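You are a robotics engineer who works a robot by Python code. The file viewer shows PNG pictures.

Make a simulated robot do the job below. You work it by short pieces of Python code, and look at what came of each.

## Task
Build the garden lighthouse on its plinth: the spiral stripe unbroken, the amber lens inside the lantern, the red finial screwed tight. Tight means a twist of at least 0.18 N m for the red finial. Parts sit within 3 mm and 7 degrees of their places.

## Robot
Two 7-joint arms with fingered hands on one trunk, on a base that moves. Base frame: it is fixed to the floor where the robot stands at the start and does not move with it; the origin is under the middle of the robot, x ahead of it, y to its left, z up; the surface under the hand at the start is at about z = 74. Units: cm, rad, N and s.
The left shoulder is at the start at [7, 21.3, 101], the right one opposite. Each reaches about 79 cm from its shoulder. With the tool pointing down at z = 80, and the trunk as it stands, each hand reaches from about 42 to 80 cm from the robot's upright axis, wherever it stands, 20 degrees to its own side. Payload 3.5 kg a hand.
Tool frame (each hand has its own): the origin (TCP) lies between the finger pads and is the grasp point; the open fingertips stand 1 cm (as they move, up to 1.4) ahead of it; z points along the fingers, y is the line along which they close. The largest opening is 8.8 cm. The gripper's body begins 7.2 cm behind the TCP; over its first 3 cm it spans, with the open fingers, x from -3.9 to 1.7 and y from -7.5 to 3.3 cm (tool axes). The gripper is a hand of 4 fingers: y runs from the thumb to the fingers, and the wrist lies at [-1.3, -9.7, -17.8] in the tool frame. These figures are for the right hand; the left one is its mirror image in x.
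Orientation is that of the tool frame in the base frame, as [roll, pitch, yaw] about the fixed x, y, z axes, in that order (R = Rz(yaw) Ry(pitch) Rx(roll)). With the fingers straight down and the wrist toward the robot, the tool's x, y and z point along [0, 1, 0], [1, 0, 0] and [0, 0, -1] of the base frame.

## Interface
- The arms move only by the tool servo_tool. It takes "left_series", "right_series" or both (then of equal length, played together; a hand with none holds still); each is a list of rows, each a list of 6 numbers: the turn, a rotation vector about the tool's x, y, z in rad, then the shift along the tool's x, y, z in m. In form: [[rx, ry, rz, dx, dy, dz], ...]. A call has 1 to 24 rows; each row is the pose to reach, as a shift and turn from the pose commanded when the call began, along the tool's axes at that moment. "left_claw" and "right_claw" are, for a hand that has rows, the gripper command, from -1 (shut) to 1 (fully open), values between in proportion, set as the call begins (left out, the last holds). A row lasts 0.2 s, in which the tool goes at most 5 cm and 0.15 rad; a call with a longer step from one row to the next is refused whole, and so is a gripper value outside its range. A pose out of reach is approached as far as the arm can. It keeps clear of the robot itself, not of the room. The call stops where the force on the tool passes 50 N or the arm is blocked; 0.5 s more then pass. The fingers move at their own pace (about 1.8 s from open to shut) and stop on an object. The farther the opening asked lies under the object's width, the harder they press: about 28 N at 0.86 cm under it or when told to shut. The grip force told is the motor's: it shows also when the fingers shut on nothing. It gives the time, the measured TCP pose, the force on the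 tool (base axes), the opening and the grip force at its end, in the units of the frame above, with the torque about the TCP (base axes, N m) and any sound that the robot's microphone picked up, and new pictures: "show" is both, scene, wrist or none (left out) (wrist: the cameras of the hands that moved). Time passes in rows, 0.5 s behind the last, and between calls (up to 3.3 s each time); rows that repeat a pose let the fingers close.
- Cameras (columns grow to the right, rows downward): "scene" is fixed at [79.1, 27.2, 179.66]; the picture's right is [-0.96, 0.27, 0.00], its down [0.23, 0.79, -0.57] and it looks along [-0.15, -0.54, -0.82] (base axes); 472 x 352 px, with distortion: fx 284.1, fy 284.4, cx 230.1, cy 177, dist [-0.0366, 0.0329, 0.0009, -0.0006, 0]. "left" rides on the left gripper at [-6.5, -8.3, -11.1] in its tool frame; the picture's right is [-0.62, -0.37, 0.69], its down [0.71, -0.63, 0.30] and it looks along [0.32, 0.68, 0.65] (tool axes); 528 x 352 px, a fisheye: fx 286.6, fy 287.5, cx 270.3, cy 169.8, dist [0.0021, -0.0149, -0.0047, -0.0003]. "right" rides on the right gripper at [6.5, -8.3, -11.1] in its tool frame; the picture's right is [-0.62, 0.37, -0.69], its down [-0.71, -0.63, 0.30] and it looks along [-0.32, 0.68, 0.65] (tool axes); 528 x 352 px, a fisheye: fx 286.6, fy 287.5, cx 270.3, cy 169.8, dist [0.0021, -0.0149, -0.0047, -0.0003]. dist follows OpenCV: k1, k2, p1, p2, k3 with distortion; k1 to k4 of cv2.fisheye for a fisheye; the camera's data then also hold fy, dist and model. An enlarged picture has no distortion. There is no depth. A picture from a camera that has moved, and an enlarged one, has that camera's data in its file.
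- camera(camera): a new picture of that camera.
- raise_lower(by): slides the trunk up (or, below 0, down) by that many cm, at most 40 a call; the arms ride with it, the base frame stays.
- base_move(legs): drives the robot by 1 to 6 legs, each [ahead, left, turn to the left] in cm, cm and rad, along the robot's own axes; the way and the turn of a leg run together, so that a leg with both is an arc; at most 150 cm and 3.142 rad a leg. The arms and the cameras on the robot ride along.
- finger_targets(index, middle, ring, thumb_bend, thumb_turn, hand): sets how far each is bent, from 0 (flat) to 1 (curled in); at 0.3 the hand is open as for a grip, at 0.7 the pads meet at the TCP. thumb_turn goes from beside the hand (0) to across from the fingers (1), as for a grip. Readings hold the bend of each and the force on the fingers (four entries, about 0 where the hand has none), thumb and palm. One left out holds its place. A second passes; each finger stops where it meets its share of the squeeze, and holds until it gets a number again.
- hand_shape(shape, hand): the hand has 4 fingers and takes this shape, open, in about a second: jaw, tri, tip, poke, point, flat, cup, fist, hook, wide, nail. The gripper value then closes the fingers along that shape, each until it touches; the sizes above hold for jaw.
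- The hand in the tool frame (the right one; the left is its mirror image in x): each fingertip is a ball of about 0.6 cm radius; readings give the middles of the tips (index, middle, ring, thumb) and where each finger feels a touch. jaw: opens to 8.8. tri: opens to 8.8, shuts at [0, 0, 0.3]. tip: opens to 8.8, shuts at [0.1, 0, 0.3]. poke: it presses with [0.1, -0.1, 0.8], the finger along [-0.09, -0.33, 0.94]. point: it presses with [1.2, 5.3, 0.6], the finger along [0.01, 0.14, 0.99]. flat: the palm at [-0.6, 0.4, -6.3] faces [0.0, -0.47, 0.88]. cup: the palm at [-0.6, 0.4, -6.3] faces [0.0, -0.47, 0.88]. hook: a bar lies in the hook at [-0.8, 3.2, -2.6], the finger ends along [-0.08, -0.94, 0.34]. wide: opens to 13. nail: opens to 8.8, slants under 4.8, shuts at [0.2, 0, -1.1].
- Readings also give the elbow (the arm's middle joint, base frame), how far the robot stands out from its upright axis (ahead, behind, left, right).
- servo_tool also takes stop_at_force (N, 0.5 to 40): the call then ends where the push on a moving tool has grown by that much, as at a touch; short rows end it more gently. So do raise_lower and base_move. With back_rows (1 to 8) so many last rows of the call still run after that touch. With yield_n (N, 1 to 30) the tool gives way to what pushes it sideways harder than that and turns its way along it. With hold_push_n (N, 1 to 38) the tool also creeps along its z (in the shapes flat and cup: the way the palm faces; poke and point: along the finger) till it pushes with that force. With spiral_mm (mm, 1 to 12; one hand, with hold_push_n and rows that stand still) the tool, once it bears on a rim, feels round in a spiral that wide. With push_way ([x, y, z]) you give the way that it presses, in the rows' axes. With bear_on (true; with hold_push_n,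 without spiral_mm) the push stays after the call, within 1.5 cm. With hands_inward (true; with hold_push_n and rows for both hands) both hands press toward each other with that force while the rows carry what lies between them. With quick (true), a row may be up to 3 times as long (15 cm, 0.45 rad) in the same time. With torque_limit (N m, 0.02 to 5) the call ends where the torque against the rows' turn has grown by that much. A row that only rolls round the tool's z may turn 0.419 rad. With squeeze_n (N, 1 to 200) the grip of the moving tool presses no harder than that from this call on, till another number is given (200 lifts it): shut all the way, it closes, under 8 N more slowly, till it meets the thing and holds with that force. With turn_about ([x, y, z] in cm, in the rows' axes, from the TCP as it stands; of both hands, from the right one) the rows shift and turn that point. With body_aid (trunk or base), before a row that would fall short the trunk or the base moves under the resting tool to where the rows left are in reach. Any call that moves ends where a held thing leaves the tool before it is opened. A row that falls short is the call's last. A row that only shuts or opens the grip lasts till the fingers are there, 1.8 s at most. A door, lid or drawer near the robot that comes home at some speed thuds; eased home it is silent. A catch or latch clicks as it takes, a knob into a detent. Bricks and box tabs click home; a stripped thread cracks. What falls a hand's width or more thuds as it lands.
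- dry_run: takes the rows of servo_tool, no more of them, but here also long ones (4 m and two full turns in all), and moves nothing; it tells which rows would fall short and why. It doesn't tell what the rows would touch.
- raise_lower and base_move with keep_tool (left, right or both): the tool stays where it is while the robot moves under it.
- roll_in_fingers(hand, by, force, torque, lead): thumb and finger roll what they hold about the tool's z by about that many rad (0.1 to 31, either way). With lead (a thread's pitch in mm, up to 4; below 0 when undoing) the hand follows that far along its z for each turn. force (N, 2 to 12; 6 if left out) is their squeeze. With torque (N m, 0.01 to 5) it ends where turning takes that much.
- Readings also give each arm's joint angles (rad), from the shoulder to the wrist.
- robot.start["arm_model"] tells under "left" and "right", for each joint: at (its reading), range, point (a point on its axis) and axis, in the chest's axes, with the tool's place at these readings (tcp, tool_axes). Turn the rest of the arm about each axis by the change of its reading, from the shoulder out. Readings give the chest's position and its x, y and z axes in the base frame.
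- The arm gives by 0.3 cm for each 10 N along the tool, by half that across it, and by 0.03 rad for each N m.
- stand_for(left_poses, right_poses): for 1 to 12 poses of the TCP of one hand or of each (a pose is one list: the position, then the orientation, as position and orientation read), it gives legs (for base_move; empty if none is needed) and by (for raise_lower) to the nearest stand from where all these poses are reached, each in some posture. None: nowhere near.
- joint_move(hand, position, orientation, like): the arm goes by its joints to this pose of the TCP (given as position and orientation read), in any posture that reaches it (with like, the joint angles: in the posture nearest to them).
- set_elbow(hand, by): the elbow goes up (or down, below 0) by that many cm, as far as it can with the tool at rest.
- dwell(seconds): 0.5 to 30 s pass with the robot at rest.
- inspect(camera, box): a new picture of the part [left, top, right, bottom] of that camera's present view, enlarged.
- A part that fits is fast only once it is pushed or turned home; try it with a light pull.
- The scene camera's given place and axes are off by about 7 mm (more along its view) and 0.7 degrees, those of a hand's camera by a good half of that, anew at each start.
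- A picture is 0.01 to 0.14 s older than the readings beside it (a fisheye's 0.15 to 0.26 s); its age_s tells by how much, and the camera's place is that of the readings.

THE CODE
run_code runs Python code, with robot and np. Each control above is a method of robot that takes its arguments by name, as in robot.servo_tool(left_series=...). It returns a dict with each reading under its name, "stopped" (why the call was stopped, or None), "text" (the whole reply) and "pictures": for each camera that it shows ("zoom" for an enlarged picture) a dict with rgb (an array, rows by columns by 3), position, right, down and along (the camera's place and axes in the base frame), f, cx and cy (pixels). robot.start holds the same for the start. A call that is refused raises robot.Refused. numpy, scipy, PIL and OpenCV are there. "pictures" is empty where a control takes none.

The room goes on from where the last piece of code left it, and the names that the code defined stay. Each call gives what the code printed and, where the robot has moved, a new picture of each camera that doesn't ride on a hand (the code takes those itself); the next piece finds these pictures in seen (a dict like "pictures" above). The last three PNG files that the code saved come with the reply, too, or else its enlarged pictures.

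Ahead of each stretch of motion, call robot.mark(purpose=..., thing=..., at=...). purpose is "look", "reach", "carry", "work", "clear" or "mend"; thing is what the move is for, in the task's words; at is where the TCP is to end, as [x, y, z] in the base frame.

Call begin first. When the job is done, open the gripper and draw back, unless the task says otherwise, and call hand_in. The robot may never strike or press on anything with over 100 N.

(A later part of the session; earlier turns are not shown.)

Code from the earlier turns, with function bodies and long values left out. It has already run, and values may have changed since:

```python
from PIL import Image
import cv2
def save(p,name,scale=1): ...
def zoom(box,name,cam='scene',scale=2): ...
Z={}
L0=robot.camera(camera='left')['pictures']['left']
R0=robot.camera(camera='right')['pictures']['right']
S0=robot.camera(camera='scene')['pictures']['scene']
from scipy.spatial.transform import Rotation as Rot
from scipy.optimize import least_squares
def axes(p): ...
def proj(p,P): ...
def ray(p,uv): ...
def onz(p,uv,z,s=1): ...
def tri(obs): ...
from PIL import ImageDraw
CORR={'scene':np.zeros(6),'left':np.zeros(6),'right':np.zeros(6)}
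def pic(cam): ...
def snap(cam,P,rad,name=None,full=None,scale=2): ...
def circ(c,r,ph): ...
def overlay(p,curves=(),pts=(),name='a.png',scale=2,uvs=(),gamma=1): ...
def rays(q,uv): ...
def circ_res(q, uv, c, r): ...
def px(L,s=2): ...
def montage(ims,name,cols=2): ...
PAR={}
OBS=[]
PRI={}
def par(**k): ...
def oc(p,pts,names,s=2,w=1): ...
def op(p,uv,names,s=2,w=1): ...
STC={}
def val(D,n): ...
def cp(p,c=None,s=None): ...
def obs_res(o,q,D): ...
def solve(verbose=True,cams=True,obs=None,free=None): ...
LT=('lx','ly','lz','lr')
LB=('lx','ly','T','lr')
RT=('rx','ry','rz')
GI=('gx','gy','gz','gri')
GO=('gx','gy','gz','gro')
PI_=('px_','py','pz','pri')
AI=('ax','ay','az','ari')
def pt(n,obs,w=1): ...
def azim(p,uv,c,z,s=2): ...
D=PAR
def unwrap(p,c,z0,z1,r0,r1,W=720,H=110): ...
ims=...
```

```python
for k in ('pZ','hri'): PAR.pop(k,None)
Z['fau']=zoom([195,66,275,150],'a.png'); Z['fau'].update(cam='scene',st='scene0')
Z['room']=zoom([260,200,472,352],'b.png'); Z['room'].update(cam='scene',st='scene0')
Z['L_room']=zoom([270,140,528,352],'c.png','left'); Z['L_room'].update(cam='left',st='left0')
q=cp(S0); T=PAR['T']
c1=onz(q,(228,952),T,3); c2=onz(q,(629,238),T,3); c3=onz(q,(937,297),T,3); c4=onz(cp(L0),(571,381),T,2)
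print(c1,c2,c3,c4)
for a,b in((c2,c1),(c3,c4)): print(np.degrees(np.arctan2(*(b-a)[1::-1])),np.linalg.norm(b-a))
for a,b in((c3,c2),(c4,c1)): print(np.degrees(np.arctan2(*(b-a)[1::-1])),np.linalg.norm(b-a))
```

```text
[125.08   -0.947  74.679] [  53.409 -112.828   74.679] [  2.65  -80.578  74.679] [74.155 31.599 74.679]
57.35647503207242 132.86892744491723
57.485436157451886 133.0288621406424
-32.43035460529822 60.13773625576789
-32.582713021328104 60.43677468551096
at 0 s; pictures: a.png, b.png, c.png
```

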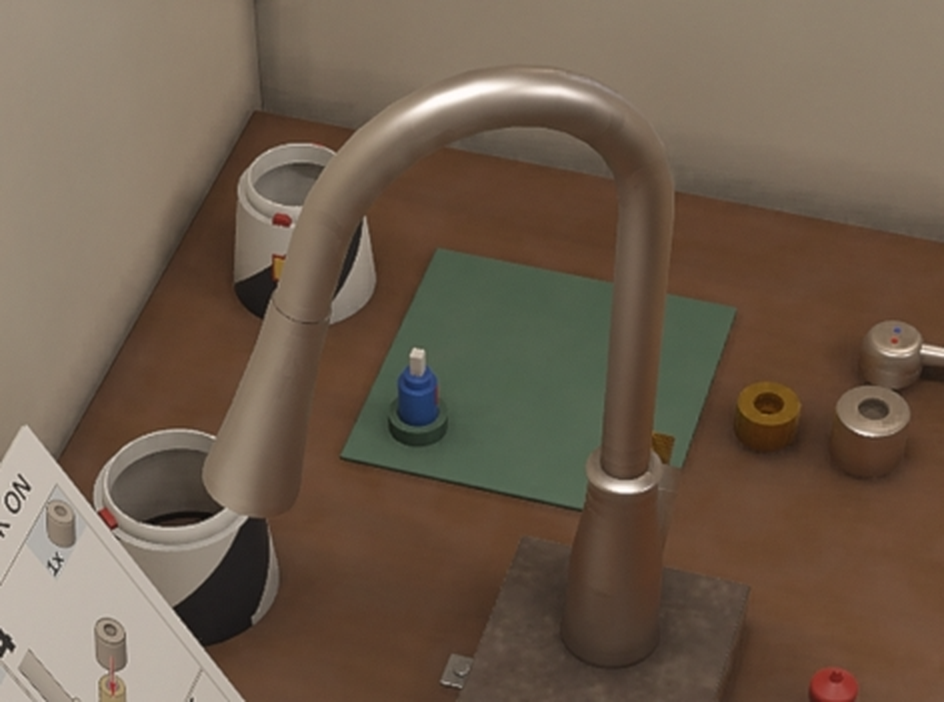

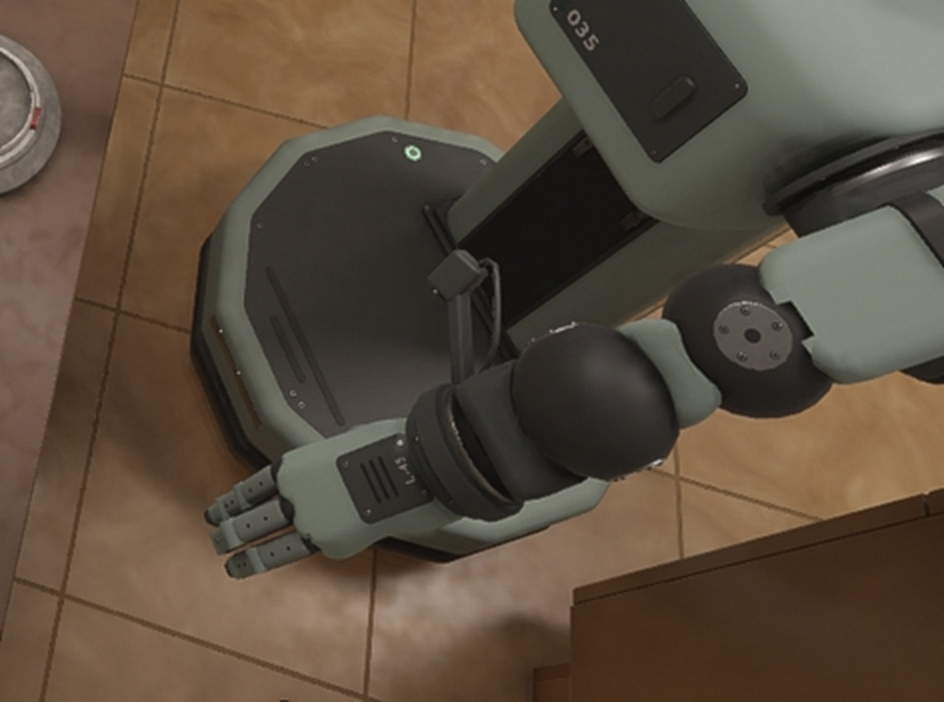

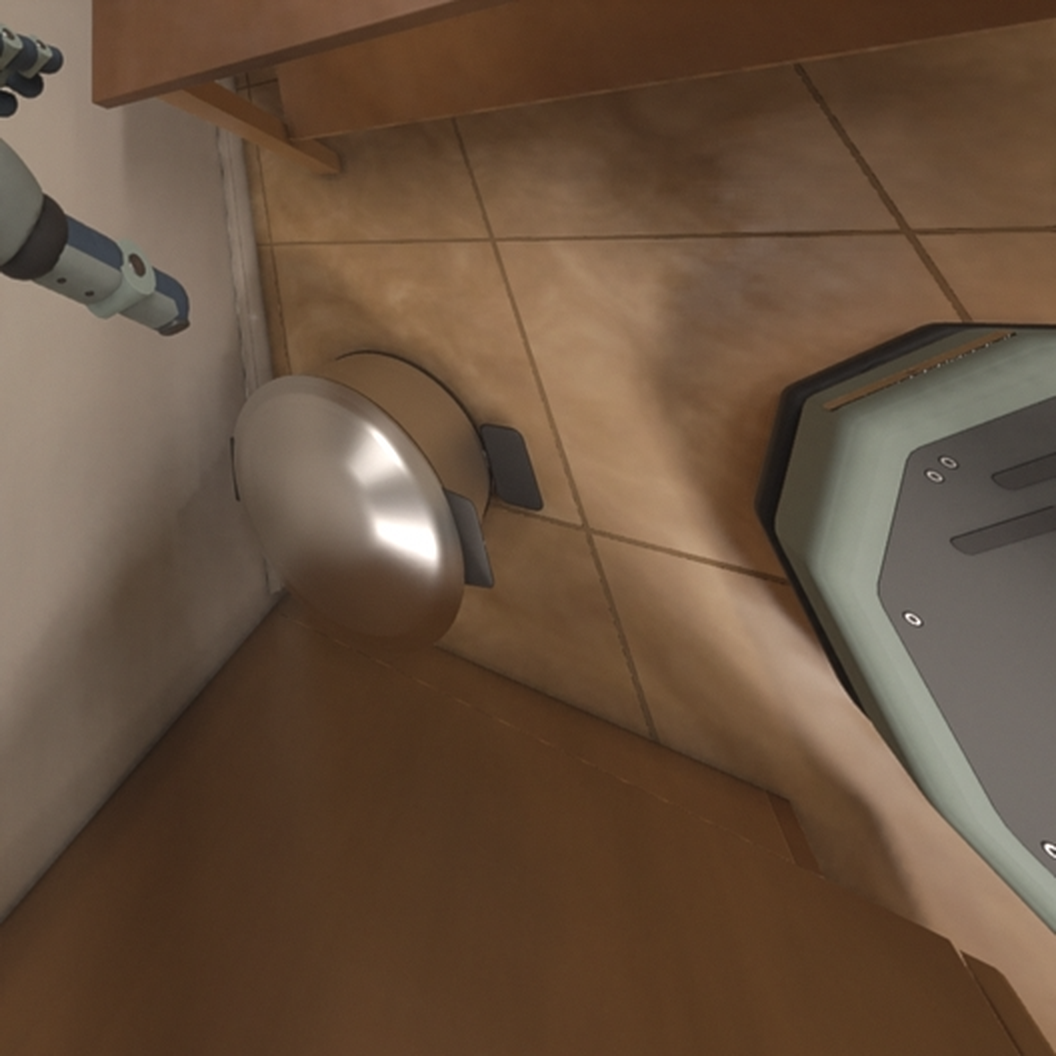

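```python
TH=np.radians(-32.55); U=np.array([np.cos(TH),np.sin(TH),0]); V=np.array([-np.sin(TH),np.cos(TH),0]); ZZ=np.array([0,0,1.])
def uv(P): P=np.asarray(P,float); return np.array([P[:2]@U[:2],P[:2]@V[:2],P[2] if len(P)>2 else 0])
def W(u,v,z=0): return u*U+v*V+z*ZZ
D=PAR
for n,P in dict(c1=c1,c2=c2,c3=c3,c4=c4,plinth=(D['px_'],D['py']),t1=(D['ax'],D['ay']),t2=(D['bx'],D['by']),t3=(D['cx_'],D['cy_']),gal=(D['hx'],D['hy']),lens=(D['lx'],D['ly']),lant=(D['gx'],D['gy']),roof=(D['rx'],D['ry']),fin=(D['fx'],D['fy']),fb1=(D['fb1x'],D['fb1y']),fb2=(D['fb2x'],D['fb2y'])).items(): print(n,uv(P))
def onplane(p,pix,n,dist,s=2):
    q=cp(p); d=ray(q,px(pix,s)); o=q['position']; return o+d*(dist-o@n)/(d@n)
fb=onz(cp(Z['fau']),(610,625),D['fb1z'],2); print('faucet column',uv(fb))
vf=fb@V
for pix in [(622,470),(646,200),(520,95),(400,130),(330,215),(300,305),(250,480)]: print(pix,uv(onplane(Z['fau'],pix,V,vf)))
print('board', uv(onz(q,(555,741),T,3)),uv(onz(q,(657,495),T,3)),uv(onz(q,(423,703),T,3)), uv(tri([(q,(393,612),3),(cp(R0),(785,50),2)])[0]))
b=uv(onz(q,(657,495),T,3)); print('board top right',uv(onplane(S0,(545,350),ZZ,100.7,3)))
print('right wall floor',uv(onz(q,(1088,566),0,3)),uv(onz(q,(925,537),0,3)))
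ql=cp(Z['L_room'])
for n,pix in dict(leg=(338,172),wallL=(258,235),wallL2=(270,370),bin1=(370,352),bin2=(490,480),pedal=(535,470),cab1=(440,648),cab2=(790,800),base1=(755,510),base2=(785,388),base3=(925,323)).items(): print(n,uv(onz(ql,pix,0,2)))
print('cab scene',[uv(onz(cp(Z['room']),p_,0,2)) for p_ in [(535,670)]],[uv(onz(cp(Z['room']),p_,8,2)) for p_ in [(572,603)]])
print('base scene',[uv(onz(cp(Z['room']),p_,6,2)) for p_ in [(192,345),(205,245),(250,470),(445,562)]])
print('panel',[uv(onplane(Z['L_room'],p_,U,u_)) for p_ in [(292,138),(1000,27)] for u_ in (48,52,60)])
```

```text
c1 [105.942  66.499  74.679]
c2 [105.725 -66.37   74.679]
c3 [ 45.588 -66.495  74.679]
c4 [45.505 66.534 74.679]
plinth [58.083 15.816  0.   ]
t1 [78.952 50.751  0.   ]
t2 [ 94.778 -22.862   0.   ]
t3 [ 96.755 -50.355   0.   ]
gal [58.077 -3.445  0.   ]
lens [55.718 44.372  0.   ]
lant [56.057 30.665  0.   ]
roof [73.115 33.295  0.   ]
fin [ 55.955 -23.853   0.   ]
fb1 [ 62.05 -12.27   0.  ]
fb2 [ 75.587 -12.235   0.   ]
faucet column [ 68.997 -23.446  78.292]
(622, 470) [ 69.054 -23.446  90.374]
(646, 200) [ 68.991 -23.446 107.663]
(520, 95) [ 75.209 -23.446 112.057]
(400, 130) [ 80.992 -23.446 108.934]
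(330, 215) [ 84.712 -23.446 103.187]
(300, 305) [ 86.608 -23.446  97.071]
(250, 480) [ 90.334 -23.446  83.55 ]
board [80.344 32.901 74.679] [80.373 -8.045 74.679] [98.873 33.229 74.679] [ 94.718  33.175 100.674]
board top right [ 94.772  -7.946 100.7  ]
right wall floor [ -8.535 -71.345   0.   ] [ 31.736 -68.144   0.   ]
leg [48.883 62.405 -0.   ]
wallL [36.816 81.454  0.   ]
wallL2 [10.419 82.777  0.   ]
bin1 [15.807 63.428  0.   ]
bin2 [ 0.293 50.501  0.   ]
pedal [ 2.857 44.721  0.   ]
cab1 [-22.426  62.267   0.   ]
cab2 [-22.327  31.652   0.   ]
base1 [ 3.605 24.999  0.   ]
base2 [17.057 18.161  0.   ]
base3 [25.087  6.063  0.   ]
cab scene [array([-22.121,  31.443,   0.   ])] [array([-23.   ,  24.481,   8.   ])]
base scene [array([24.843,  6.91 ,  6.   ]), array([25.247, -7.506,  6.   ]), array([15.306, 20.417,  6.   ]), array([-8.998, 23.944,  6.   ])]
panel [array([48.   , 58.741, 36.767]), array([52.   , 63.573, 21.55 ]), array([60.   , 73.237, -8.885]), array([48.   ,  4.115, 35.712]), array([52.   , -2.315, 20.277]), array([ 60.   , -15.174, -10.592])]
at 0 s; pictures: none, as the robot has not moved
```

```python
pts=[(646,200),(640,165),(604,120),(560,100),(520,95),(460,104),(400,137),(355,183),(328,228)]
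for psi in range(-20,80,10):
    d=np.cos(np.radians(psi))*U+np.sin(np.radians(psi))*V; n=np.cross(ZZ,d)
    X=np.array([onplane(Z['fau'],p_,n,fb@n) for p_ in pts+[(300,305),(250,480)]]); s=(X-fb)@d; z=X[:,2]
    rr=least_squares(lambda a:np.hypot(s[:-2]-a[0],z[:-2]-a[1])-a[0],[8,105])
    dist=[np.dot(X[i]-cp(Z['fau'])['position'],cp(Z['fau'])['along']) for i in (0,-3)]
    print(psi,rr.x.round(1),np.abs(rr.fun).max().round(2),'seam',s[-2].round(1),z[-2].round(1),'tip',uv(X[-1]),'depth ratio',round(dist[0]/dist[1],3))
Z['R_low']=zoom([250,230,450,352],'a.png','right'); Z['R_low'].update(cam='right',st='right0')
Z['brd']=zoom([150,140,225,225],'b.png')
```

```text
-20 [  8.8 101.9] 3.09 seam 21.9 90.2 tip [ 94.366 -32.68   73.68 ] depth ratio 0.874
-10 [  7.9 103.6] 2.24 seam 19.2 94.0 tip [ 92.114 -27.523  79.193] depth ratio 0.909
0 [  7.3 104.8] 1.58 seam 17.6 97.1 tip [ 90.334 -23.446  83.55 ] depth ratio 0.939
10 [  7.1 105.8] 1.04 seam 16.7 99.7 tip [ 88.809 -19.953  87.284] depth ratio 0.968
20 [  7.1 106.5] 0.58 seam 16.4 102.2 tip [ 87.408 -16.745  90.713] depth ratio 0.996
30 [  7.5 106.9] 0.19 seam 16.6 104.7 tip [ 86.038 -13.607  94.067] depth ratio 1.026
40 [  8.5 107. ] 0.19 seam 17.3 107.3 tip [ 84.613 -10.343  97.556] depth ratio 1.06
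50 [ 10.2 106.6] 0.39 seam 18.6 110.2 tip [ 83.032  -6.72  101.428] depth ratio 1.101
60 [ 13.3 105.4] 0.5 seam 20.9 113.7 tip [ 81.146  -2.402 106.043] depth ratio 1.155
70 [ 18.6 103.1] 0.56 seam 24.7 118.4 tip [ 78.697   3.206 112.038] depth ratio 1.238
at 0 s; pictures: a.png, b.png
```

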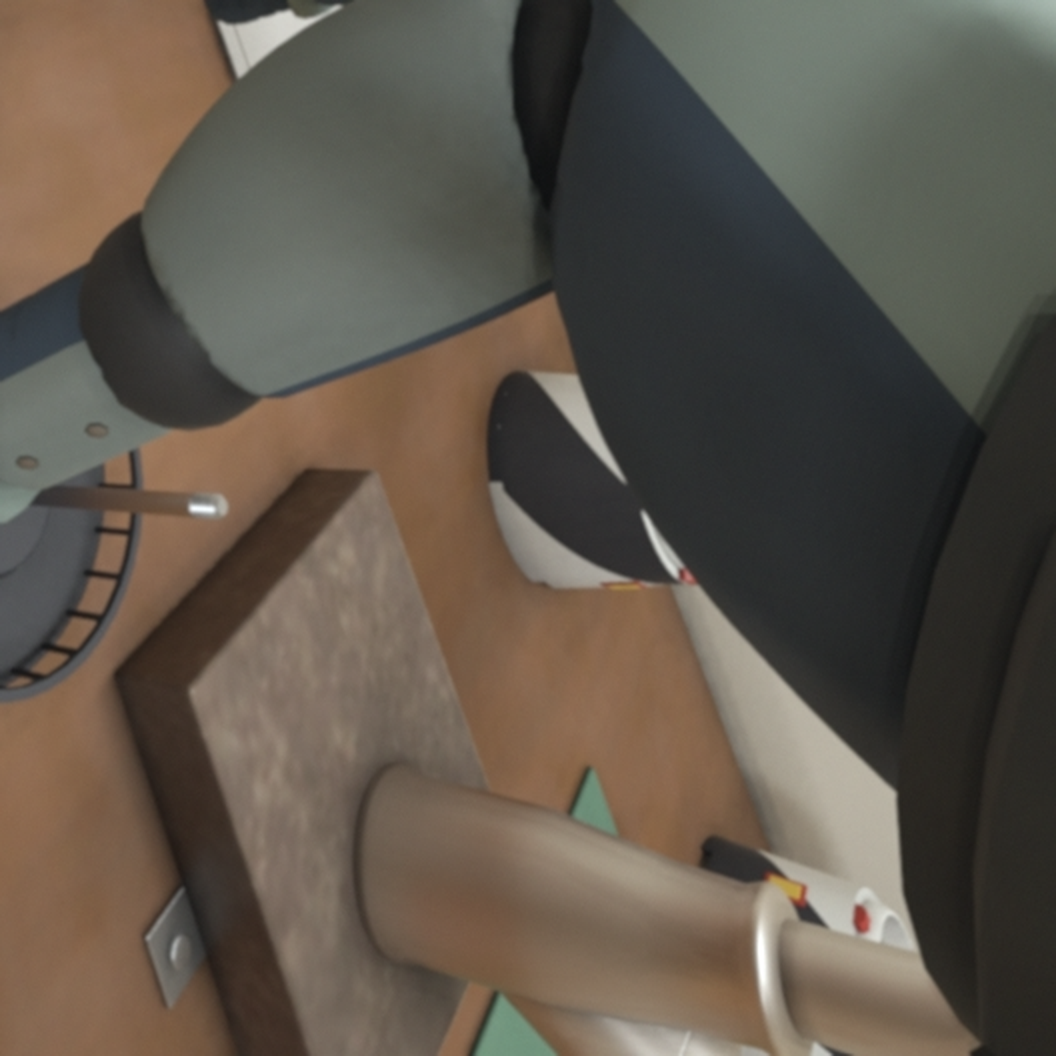

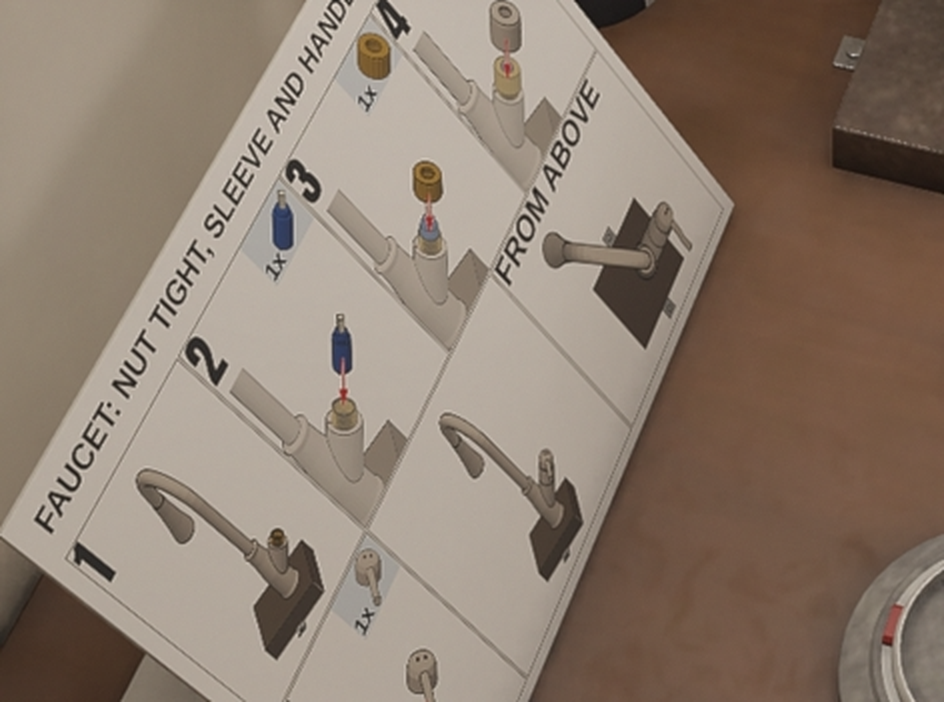

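```python
from scipy.interpolate import PchipInterpolator, CubicSpline
from scipy.spatial.transform import Slerp, RotationSpline
AM=robot.start['arm_model']; ST=robot.start
def fk(hand,q,chest_p,chest_R):
    m=AM[hand]; R=np.eye(3); t=np.zeros(3); pts=[]; axs=[]
    for i in range(7):
        p=R@np.array(m['point'][i])+t; a=R@np.array(m['axis'][i]); a/=np.linalg.norm(a); pts.append(p); axs.append(a)
        Ri=Rot.from_rotvec(a*(q[i]-m['at'][i])).as_matrix(); R=Ri@R; t=Ri@(t-p)+p
    tcp=R@np.array(m['tcp'])+t; Rt=R@np.array(m['tool_axes']).T
    return chest_p+chest_R@tcp, chest_R@Rt, np.array([chest_p+chest_R@p for p in pts])
def chest(r): return np.array(r['chest position']),np.array(r['chest axes']).T
def stand(u,v,h,z=101): 
    Rz=Rot.from_euler('z',TH+np.radians(h)).as_matrix(); return W(u,v,z)+Rz@np.array([.3,-.1,0]),Rz
def pose(r,h): return np.array(r[h+'_position'],float),Rot.from_euler('xyz',r[h+'_orientation']).as_matrix()
def down(hd,ty=0,tx=0):
    # tool z down, tool y along table heading hd (deg); then turned about own y by ty, own x by tx
    a=TH+np.radians(hd); y=np.array([np.cos(a),np.sin(a),0]); z=-ZZ; R=np.stack([np.cross(y,z),y,z],1)
    return R@Rot.from_euler('y',ty,degrees=True).as_matrix()@Rot.from_euler('x',tx,degrees=True).as_matrix()
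def ik(hand,P,R,ch,q0,w=0.02):
    rg=np.array(AM[hand]['range']); q0=np.clip(q0,rg[:,0]+1e-3,rg[:,1]-1e-3)
    def f(q):
        p,Rt,_=fk(hand,q,*ch); return np.concatenate([p-P,20*Rot.from_matrix(Rt@R.T).as_rotvec(),w*(q-q0)])
    r=least_squares(f,q0,bounds=(rg[:,0],rg[:,1]),max_nfev=60); return r.x,np.linalg.norm(r.fun[:6])
def segpts(a,b,r0,r1=None,n=8): 
    r1=r0 if r1 is None else r1
    return [(np.asarray(a)+(np.asarray(b)-np.asarray(a))*t,r0+(r1-r0)*t) for t in np.linspace(0,1,n)]
def arm_spheres(hand,q,ch):
    p,R,J=fk(hand,q,*ch); s=1 if hand=='right' else -1; tl=lambda x,y,z:p+R@np.array([s*x,y,z])
    S={'upper':segpts(J[1],J[3],6,5.5),'fore':segpts(J[3],J[4],5.5,4.5)+segpts(J[4],J[5],4.5,4.7,3),'wrist':segpts(J[5],J[6],4.7,4.3,3)+segpts(J[6],tl(-1,0,-7),4,3.3,4),
       'cam':segpts(tl(6.5,-8.3,-11.1),tl(2,-6,-13),2.5,2,3)+[(tl(6,-10,-13.5),2.5)],'fing':segpts(tl(-1,3,-6),tl(-1,6.5,-1),2.8,2.2,3)+segpts(tl(0,-3,-7),tl(0,-6.5,-1),2,1,3)}
    return S
OBST={}
def set_faucet(psi=35,Rr=8,zc=107,tip=(85.3,-12,95.8)):
    c=np.array([69,-23.4,0.]); d=np.array([np.cos(np.radians(psi)),np.sin(np.radians(psi)),0])
    L=segpts(c+[0,0,78],c+[0,0,91],2.5,2,6)+segpts(c+[0,0,91],c+[0,0,zc],1.3,1.3,8)
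    L+=[(c+d*(Rr-Rr*np.cos(a))+[0,0,zc+Rr*np.sin(a)],1.3) for a in np.linspace(0,np.pi,14)]
    L+=segpts(c+d*2*Rr+[0,0,zc],tip,1.4,2.4,7)+segpts(c+[0,-3,82],c+[0,-6,90],2.3,2,4)
    OBST['faucet']=[(W(*p),r) for p,r in L]
set_faucet()
OBST['board']=[(W(80.4+14.4*t,v_,74.7+26*t),.4) for t in np.linspace(0,1,12) for v_ in np.linspace(-8,33,18)]
def clearance(S,extra=None):
    out={}
    ob=dict(OBST); ob.update(extra or {})
    for n,L in S.items():
        P=np.array([a for a,b in L]); r=np.array([b for a,b in L])
        for k,O in ob.items():
            Q=np.array([a for a,b in O]); s=np.array([b for a,b in O])
            d=(np.linalg.norm(P[:,None]-Q[None],axis=2)-r[:,None]-s[None]).min()
            if k not in out or d<out[k][0]: out[k]=(round(float(d),1),n)
        for k,d in (('back',(106.8-P@U-r).min()),('rwall',(P@V+69-r).min()),('table',np.where(P@U>40,P[:,2]-74.6-r,99).min())):
            if k not in out or d<out[k][0]: out[k]=(round(float(d),1),n)
    return out
def worst(c,n=2): return sorted([(v[0],k,v[1]) for k,v in c.items()])[:n]
for h in('left','right'):
    p,R,J=fk(h,ST[h+'_joint angles'],*chest(ST)); print(p,ST[h+'_position'],J[3],ST[h+'_elbow'])
qL=np.array(ST['left_joint angles']); qR=np.array(ST['right_joint angles'])
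for st in [(10,10,0),(12,12,0)]:
  for n,P,R in [('t1',W(79,50.75,80.5),down(-10)),('t1up',W(79,50.75,90),down(-10)),('pl',W(58,15.8,84),down(-41))]:
    q,e=ik('left',P,R,stand(*st),qL); print(st,n,q,round(e,2),worst(clearance(arm_spheres('left',q,stand(*st)))))
for st in [(18,-35,35),(18,-38,55),(18,-33,55)]:
  for n,P,R in [('t2 25',W(94.8,-22.9,80.5),down(25)),('t2 80',W(94.8,-22.9,80.5),down(80)),('t3',W(96.8,-50.4,80.5),down(0)),('pl -29',W(58,15.8,91),down(-29)),('pl 26',W(58,15.8,91),down(26)),('pl 87',W(58,15.8,98),down(87))]:
    q,e=ik('right',P,R,stand(*st),qR); print(st,n,q,round(e,2),uv(fk('right',q,*stand(*st))[2][3]),worst(clearance(arm_spheres('right',q,stand(*st))),3))
```

```text
[51.803 21.422 99.107] [51.87, 21.41, 98.89] [ 15.359  22.694 129.423] [15.29, 22.63, 129.66]
[ 44.267 -18.947  95.853] [44.35, -18.95, 95.75] [ 14.184 -34.51  126.578] [13.98, -34.57, 126.78]
(10, 10, 0) t1 [ 1.885  0.479  0.057  0.685 -0.23  -0.636 -0.483] 0.0 [(4.7, 'table', 'fing'), (15.1, 'board', 'fing')]
(10, 10, 0) t1up [ 2.045  0.462  0.046  0.646 -0.175 -0.819 -0.478] 0.0 [(14.2, 'table', 'fing'), (15.3, 'board', 'fing')]
(10, 10, 0) pl [ 2.599 -0.026  0.198  2.052 -0.244  0.009 -0.486] 0.0 [(8.2, 'table', 'fing'), (17.2, 'board', 'fing')]
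(12, 12, 0) t1 [ 2.037  0.443 -0.059  0.967 -0.254 -0.48  -0.457] 0.0 [(4.7, 'table', 'fing'), (15.1, 'board', 'fing')]
(12, 12, 0) t1up [ 2.21   0.425 -0.069  0.941 -0.208 -0.666 -0.441] 0.0 [(14.2, 'table', 'fing'), (15.3, 'board', 'fing')]
(12, 12, 0) pl [ 2.637 -0.071  0.254  2.111 -0.219  0.057 -0.423] 0.0 [(8.2, 'table', 'fing'), (17.2, 'board', 'fing')]
(18, -35, 35) t2 25 [ 1.997  0.37   0.322  0.964  0.357 -0.338 -0.422] 0.0 [ 63.351 -41.308 110.106] [(3.5, 'back', 'fing'), (4.6, 'faucet', 'cam'), (4.7, 'table', 'fing')]
(18, -35, 35) t2 80 [ 1.604  0.401  0.594  0.196  0.001 -1.142 -1.244] 0.92 [ 64.617 -40.678  99.632] [(4.8, 'table', 'fing'), (6.5, 'faucet', 'fore'), (8.3, 'back', 'fing')]
(18, -35, 35) t3 [ 2.3    0.842  0.099  1.206  0.467 -0.179 -0.5  ] 0.0 [ 62.237 -56.745 112.166] [(1.3, 'back', 'fing'), (4.7, 'table', 'fing'), (6.8, 'rwall', 'fore')]
(18, -35, 35) pl -29 [ 1.948 -0.401  1.42   0.708  1.466  0.133  0.523] 13.34 [ 47.871 -22.878 110.279] [(12.3, 'table', 'fing'), (14.6, 'faucet', 'fore'), (14.6, 'rwall', 'upper')]
(18, -35, 35) pl 26 [ 1.398 -0.401  2.491  0.758  0.821  1.388 -1.436] 4.96 [ 50.196 -22.491  98.813] [(12.0, 'faucet', 'fore'), (14.6, 'rwall', 'upper'), (14.6, 'table', 'fing')]
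(18, -35, 35) pl 87 [ 2.113 -0.401  0.626  0.543  0.146 -0.86  -0.519] 2.02 [ 48.1   -24.026 112.756] [(13.7, 'faucet', 'fore'), (14.6, 'rwall', 'upper'), (22.4, 'table', 'fing')]
(18, -38, 55) t2 25 [ 2.333  0.825  0.114  1.304  0.459 -0.139 -0.522] 0.0 [ 66.648 -43.165 112.998] [(3.5, 'back', 'fing'), (4.6, 'faucet', 'cam'), (4.7, 'table', 'fing')]
(18, -38, 55) t2 80 [ 2.073  0.93   0.208  0.84  -0.034 -0.88  -1.258] 0.0 [ 68.511 -43.704 107.333] [(4.7, 'table', 'fing'), (7.6, 'back', 'wrist'), (11.3, 'board', 'fing')]
(18, -38, 55) t3 [ 2.967  0.999 -0.729  1.419  0.347 -0.122 -0.47 ] 0.0 [ 63.355 -55.534 114.812] [(1.3, 'back', 'fing'), (4.7, 'table', 'fing'), (8.0, 'rwall', 'fore')]
(18, -38, 55) pl -29 [ 2.11  -0.401  0.388  0.738  1.122 -0.853  0.879] 8.85 [ 43.219 -17.373 112.512] [(12.7, 'table', 'fing'), (18.4, 'board', 'fing'), (18.5, 'rwall', 'upper')]
(18, -38, 55) pl 26 [ 2.061 -0.401  0.458  0.63   0.997 -0.635  0.086] 1.1 [ 43.329 -16.923 111.348] [(15.1, 'table', 'fing'), (18.5, 'rwall', 'upper'), (19.6, 'faucet', 'upper')]
(18, -38, 55) pl 87 [ 2.232 -0.078  0.497  0.835  0.235 -0.788 -0.515] 0.0 [ 50.687 -22.158 117.085] [(13.1, 'faucet', 'fore'), (18.5, 'rwall', 'upper'), (22.2, 'table', 'fing')]
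(18, -33, 55) t2 25 [ 2.492  0.939  0.006  1.392  0.463 -0.108 -0.628] 0.0 [ 66.403 -42.608 113.205] [(3.5, 'back', 'fing'), (4.6, 'faucet', 'cam'), (4.7, 'table', 'fing')]
(18, -33, 55) t2 80 [ 2.215  1.019  0.085  0.924 -0.02  -0.889 -1.345] 0.0 [ 68.198 -42.121 108.194] [(4.7, 'table', 'fing'), (7.6, 'back', 'wrist'), (11.0, 'faucet', 'fore')]
(18, -33, 55) t3 [ 2.967  0.973 -0.941  1.373  0.135 -0.199 -0.432] 0.0 [ 63.004 -50.765 115.22 ] [(1.3, 'back', 'fing'), (4.7, 'table', 'fing'), (12.6, 'rwall', 'fore')]
(18, -33, 55) pl -29 [ 2.09  -0.401  0.535  0.699  1.447 -0.724  0.666] 6.12 [ 42.932 -12.172 112.118] [(13.5, 'table', 'fing'), (19.3, 'board', 'fing'), (20.4, 'faucet', 'upper')]
(18, -33, 55) pl 26 [ 2.283 -0.309  0.491  1.081  0.884 -0.552  0.299] 0.0 [ 44.09  -15.065 117.26 ] [(15.2, 'table', 'fing'), (19.7, 'faucet', 'upper'), (19.9, 'board', 'fing')]
(18, -33, 55) pl 87 [ 2.394  0.082  0.576  1.205  0.311 -0.621 -0.573] 0.0 [ 52.754 -22.085 121.106] [(13.0, 'faucet', 'fore'), (22.2, 'table', 'fing'), (23.5, 'rwall', 'upper')]
at 0 s; pictures: none, as the robot has not moved
```

```python
LAST=ST
def show(r,hs=('left','right'),fing=False):
    global LAST; LAST=r
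    print('t',r['clock'],'stopped:',r['stopped'],'base',uv(r['robot x, y, heading'][:2])[:2],round(np.degrees(r['robot x, y, heading'][2]-TH),1),'chest z',r['chest position'][2], {k:r[k] for k in r if 'sound' in k})
    for h in hs:
        p,R=pose(r,h); hd=np.degrees(np.arctan2(R[:,1]@V,R[:,1]@U))
        print(' ',h,'uv',uv(p),'hd %.1f'%hd,'z',uv(R[:,2]),'F',r[h+'_contact_force'],'M',r[h+'_moment'],'w',r[h+'_gripper_width'],'grip',r[h+'_finger_force'],'q',r[h+'_joint angles'],'elb',uv(r[h+'_elbow']))
        if fing: print('   tips',r[h+'_fingertips'],'bend',r[h+'_bend'],'ff',r[h+'_finger forces'],{k:r[k] for k in r if k.startswith(h) and 'touch' in k})
def leg_to(u,v,h,cur=None):
    x,y,a=cur or LAST['robot x, y, heading']; P=W(u,v); d=np.array([P[0]-x,P[1]-y]); th=TH+np.radians(h)-a
    d=np.array([[np.cos(a),np.sin(a)],[-np.sin(a),np.cos(a)]])@d
    if abs(th)>1e-4:
        Vm=np.array([[np.sin(th),-(1-np.cos(th))],[1-np.cos(th),np.sin(th)]])/th; d=np.linalg.solve(Vm,d)
    return [float(d[0]),float(d[1]),float(th)]
robot.mark(purpose='reach',thing='bottom tower section of the lighthouse',at=list(map(float,W(79,50.75,80.6))))
l=leg_to(12,12,0); print(l)
r=robot.base_move(legs=[l]); show(r)
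r=robot.hand_shape(shape='wide',hand='left'); show(r,('left',),True); print(r['text'])
L1=pic('left'); R1=pic('right'); L1['st']='left1'; R1['st']='right1'; save(L1,'a.png',2); save(R1,'b.png',2)
```

```text
[15.115638572206679, 8.187013131870906, -0.5711046715241542]
t 2.4 stopped: None base [12.306 12.019] 0.5 chest z 101.04 {}
  left uv [64.178 33.479 98.87 ] hd 0.4 z [-0.003 -0.001 -1.   ] F [0.1, 0.0, 0.6] M [-0.01, -0.02, -0.03] w 8.75 grip 0.1 q [2.955, 0.047, -0.005, 1.922, 0.031, -0.387, -0.051] elb [ 27.114  34.319 129.26 ]
  right uv [56.865 -6.827 95.65 ] hd 0.4 z [-0.004  0.001 -1.   ] F [0.0, 0.3, -0.1] M [0.0, 0.01, 0.01] w 8.75 grip 0.1 q [2.964, 0.513, 0.55, 2.248, 0.745, -0.18, -0.098] elb [ 26.578 -22.755 126.67 ]
t 3.3 stopped: None base [12.315 12.025] 0.5 chest z 101.04 {}
  left uv [64.161 33.468 99.1  ] hd 0.4 z [-0.001 -0.001 -1.   ] F [0.3, -0.4, 1.1] M [-0.01, -0.02, -0.01] w 12.43 grip 0.0 q [2.957, 0.049, -0.005, 1.923, 0.031, -0.387, -0.051] elb [ 27.114  34.319 129.26 ]
   tips [[-0.46, 6.81, -0.93], [0.89, 6.87, -0.95], [2.33, 6.91, -1.31], [0.12, -7.07, -1.13]] bend [0.14, 0.17, 0.14, 0.0, 1.0] ff [0.0, 0.0, 0.0, 0.1, 0.1, 0.0] {}
clock: 3.3
left_position: [72.09, -6.31, 99.1]
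left_orientation: [-3.141, 0.001, 1.009]
left_contact_force: [0.3, -0.4, 1.1]
left_moment: [-0.01, -0.02, -0.01]
left_gripper_width: 12.43
left_finger_force: 0.0
left_shape: wide
left_bend: [0.14, 0.17, 0.14, 0.0, 1.0]
left_finger forces: [0.0, 0.0, 0.0, 0.1, 0.1, 0.0]
left_fingertips: [[-0.46, 6.81, -0.93], [0.89, 6.87, -0.95], [2.33, 6.91, -1.31], [0.12, -7.07, -1.13]]
left_joint angles: [2.957, 0.049, -0.005, 1.923, 0.031, -0.387, -0.051]
left_elbow: [41.32, 14.34, 129.26]
right_position: [44.06, -36.41, 95.87]
right_orientation: [-3.14, -0.001, 1.009]
right_contact_force: [0.5, 0.3, -0.2]
right_moment: [-0.01, -0.01, -0.01]
right_gripper_width: 8.75
right_finger_force: 0.2
right_shape: jaw
right_bend: [0.3, 0.3, 0.3, 0.3, 0.97]
right_finger forces: [0.0, 0.0, 0.0, 0.1, 0.0, 0.0]
right_fingertips: [[0.53, 4.96, 0.23], [-0.96, 5.01, 0.37], [-2.3, 4.97, 0.0], [-0.06, -5.0, 0.06]]
right_joint angles: [2.965, 0.513, 0.55, 2.248, 0.747, -0.18, -0.098]
right_elbow: [10.16, -33.48, 126.67]
trunk travel left (down, up): [-57.3, 26.7]
robot x, y, heading: [16.85, 3.51, -0.56]
stands out: [60.0, 26.5, 27.3, 41.8]
chest position: [16.88, 3.15, 101.04]
chest axes: [[0.8463, -0.5328, -0.0023], [0.5328, 0.8463, 0.0003], [0.0018, -0.0014, 1.0]]
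at 3 s; pictures: scene, a.png, b.png
```

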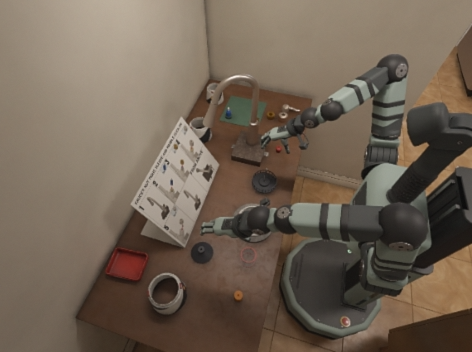

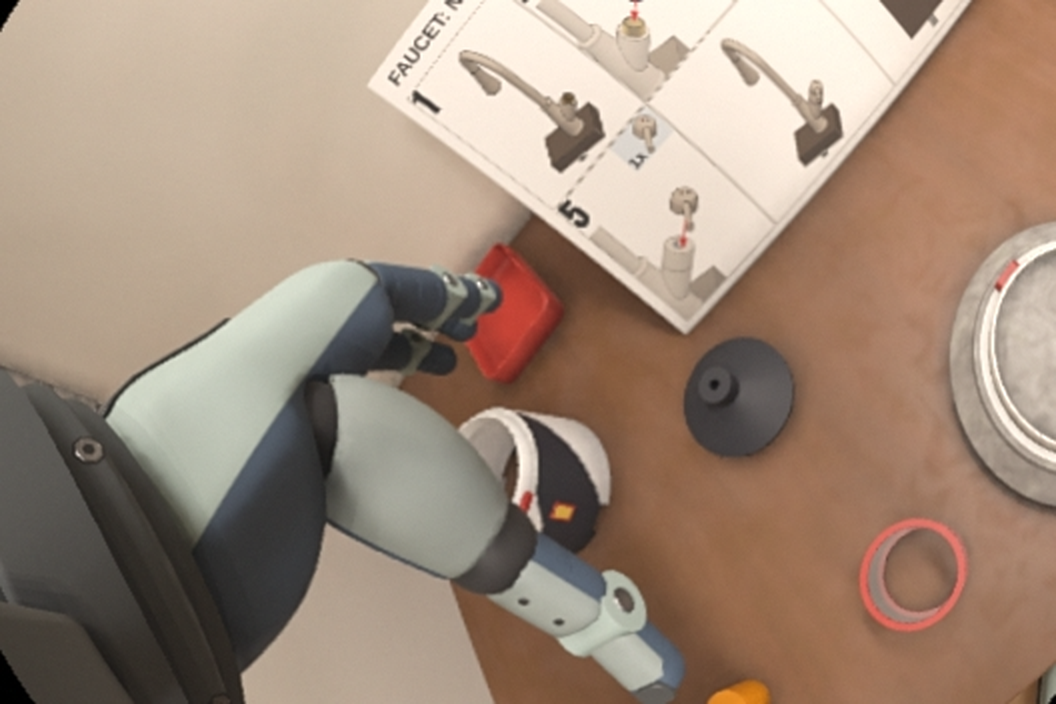

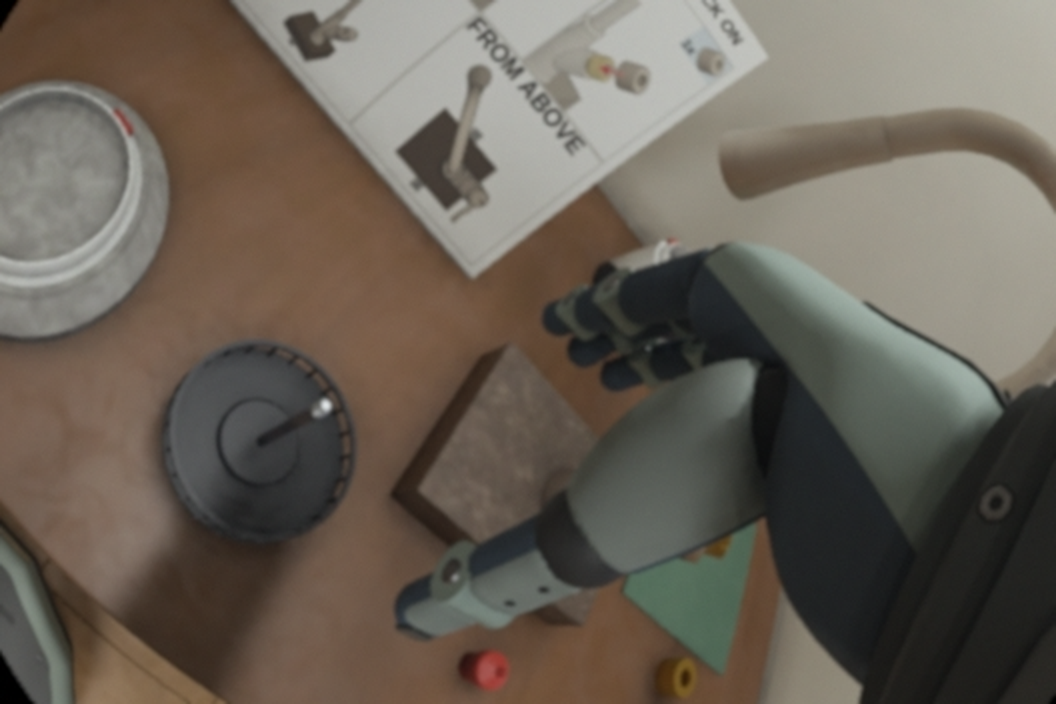

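```python
def sn(key,full,P,rad,name):
    p=snap(full['cam'],P,rad,name,full); p['st']=full['st']; Z[key]=p; return p
D=PAR
sn('L1_roof',L1,[D['rx'],D['ry'],76.5],6,'a.png')
sn('L1_t1',L1,[D['ax'],D['ay'],79],7.5,'b.png')
sn('L1_pl',L1,[61,-11,77],10,'c.png');
```

```text
at 3 s; pictures: a.png, b.png, c.png
```

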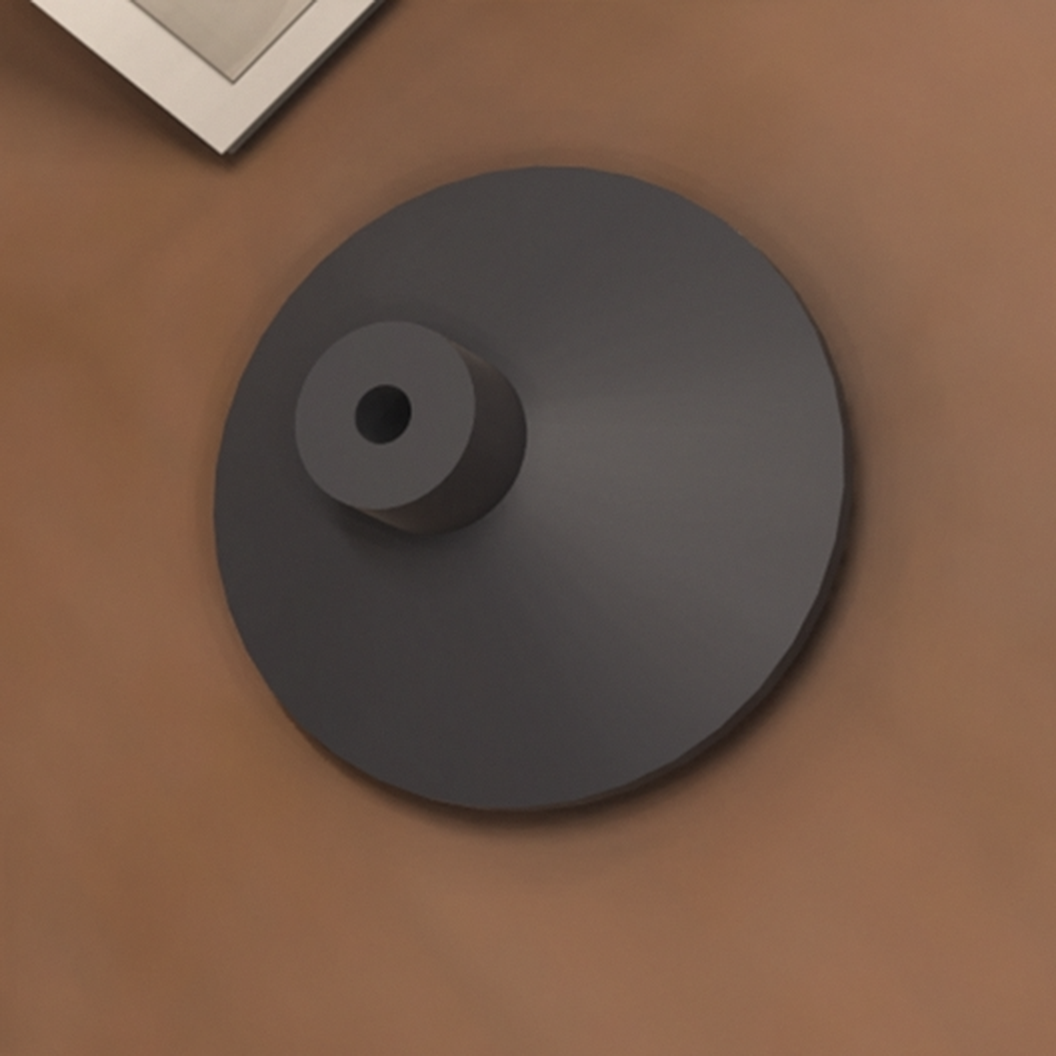

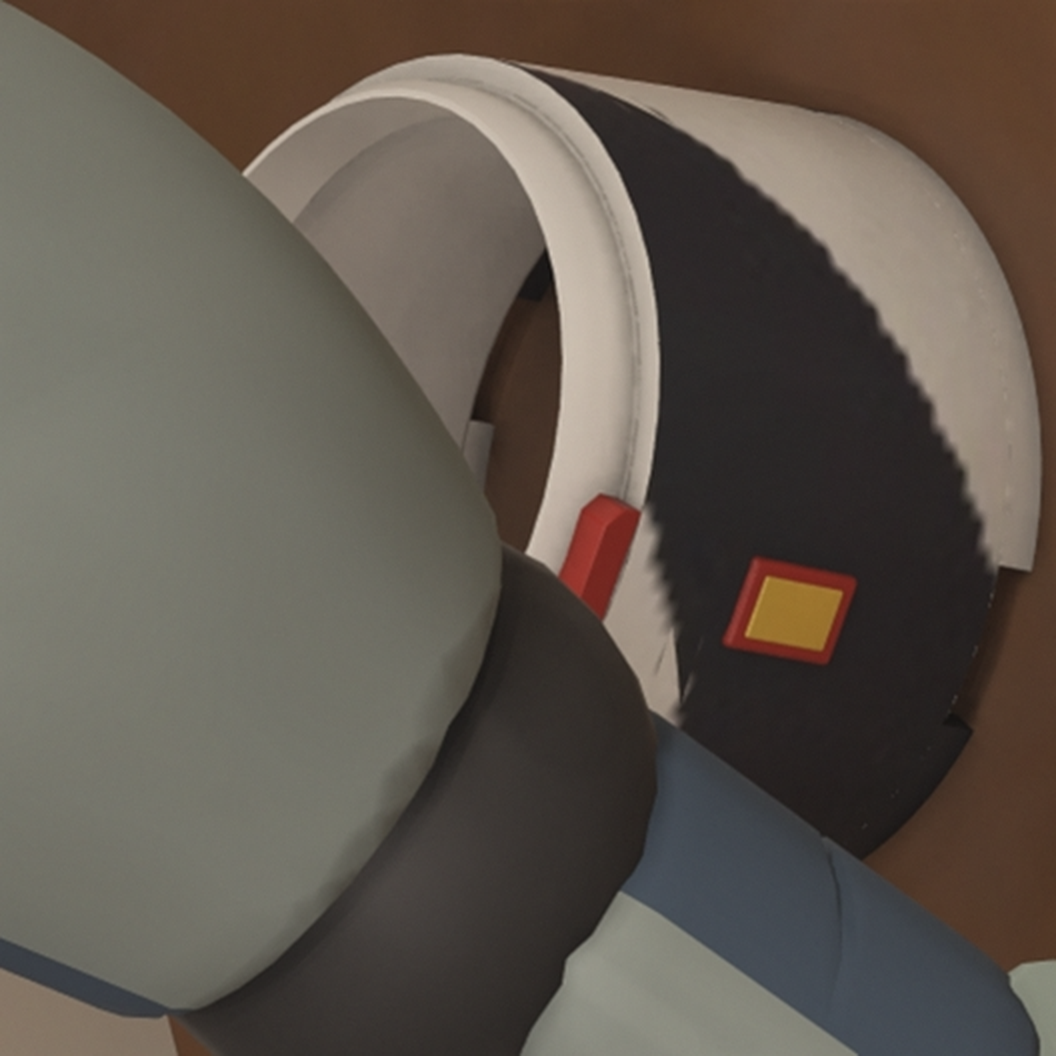

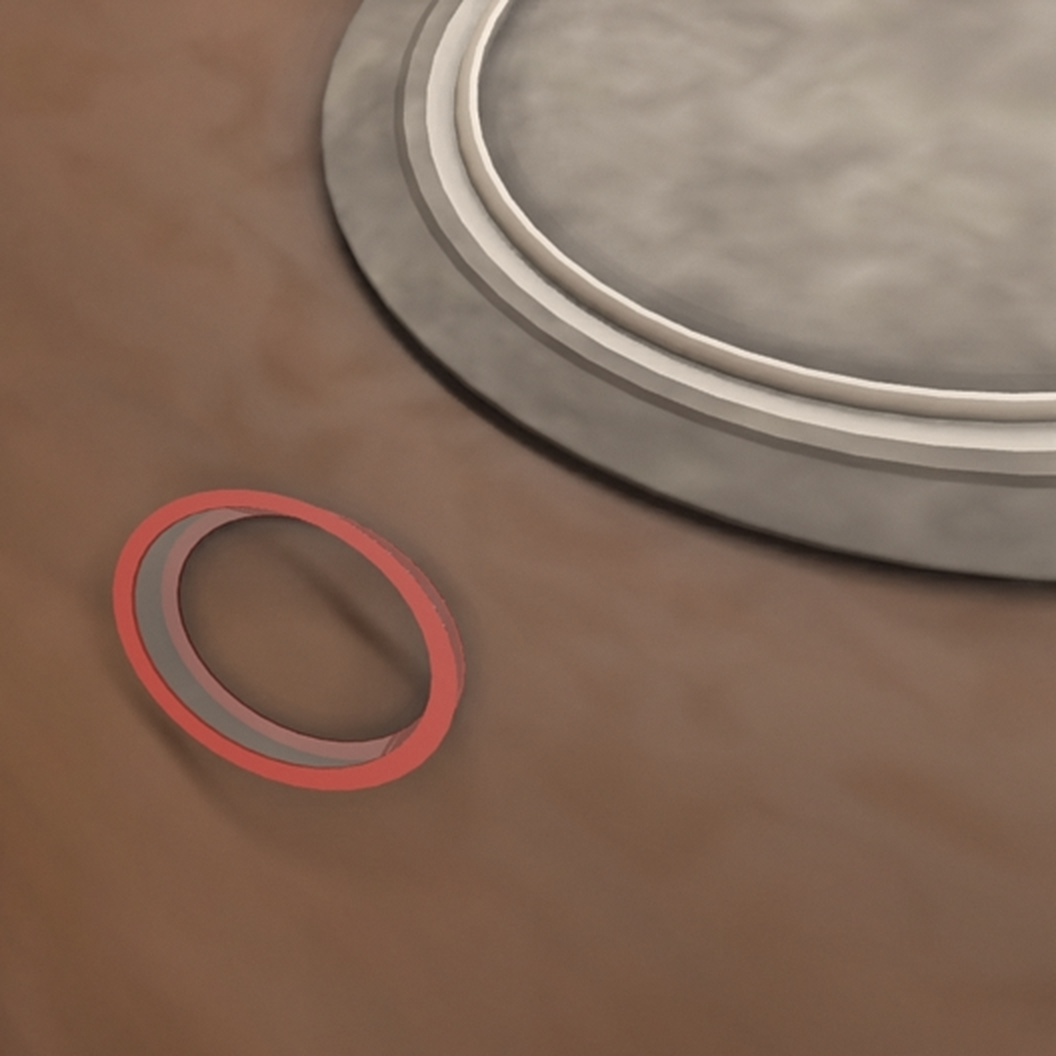

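```python
sn('R1_pl',R1,[D['px_'],D['py'],77],9,'a.png')
sn('R1_gal',R1,[D['hx'],D['hy'],79],7,'b.png')
p=zoom([280,20,470,150],'c.png','right'); p.update(cam='right',st='right1'); Z['R1_sp']=p
```

```text
at 3 s; pictures: a.png, b.png, c.png
```

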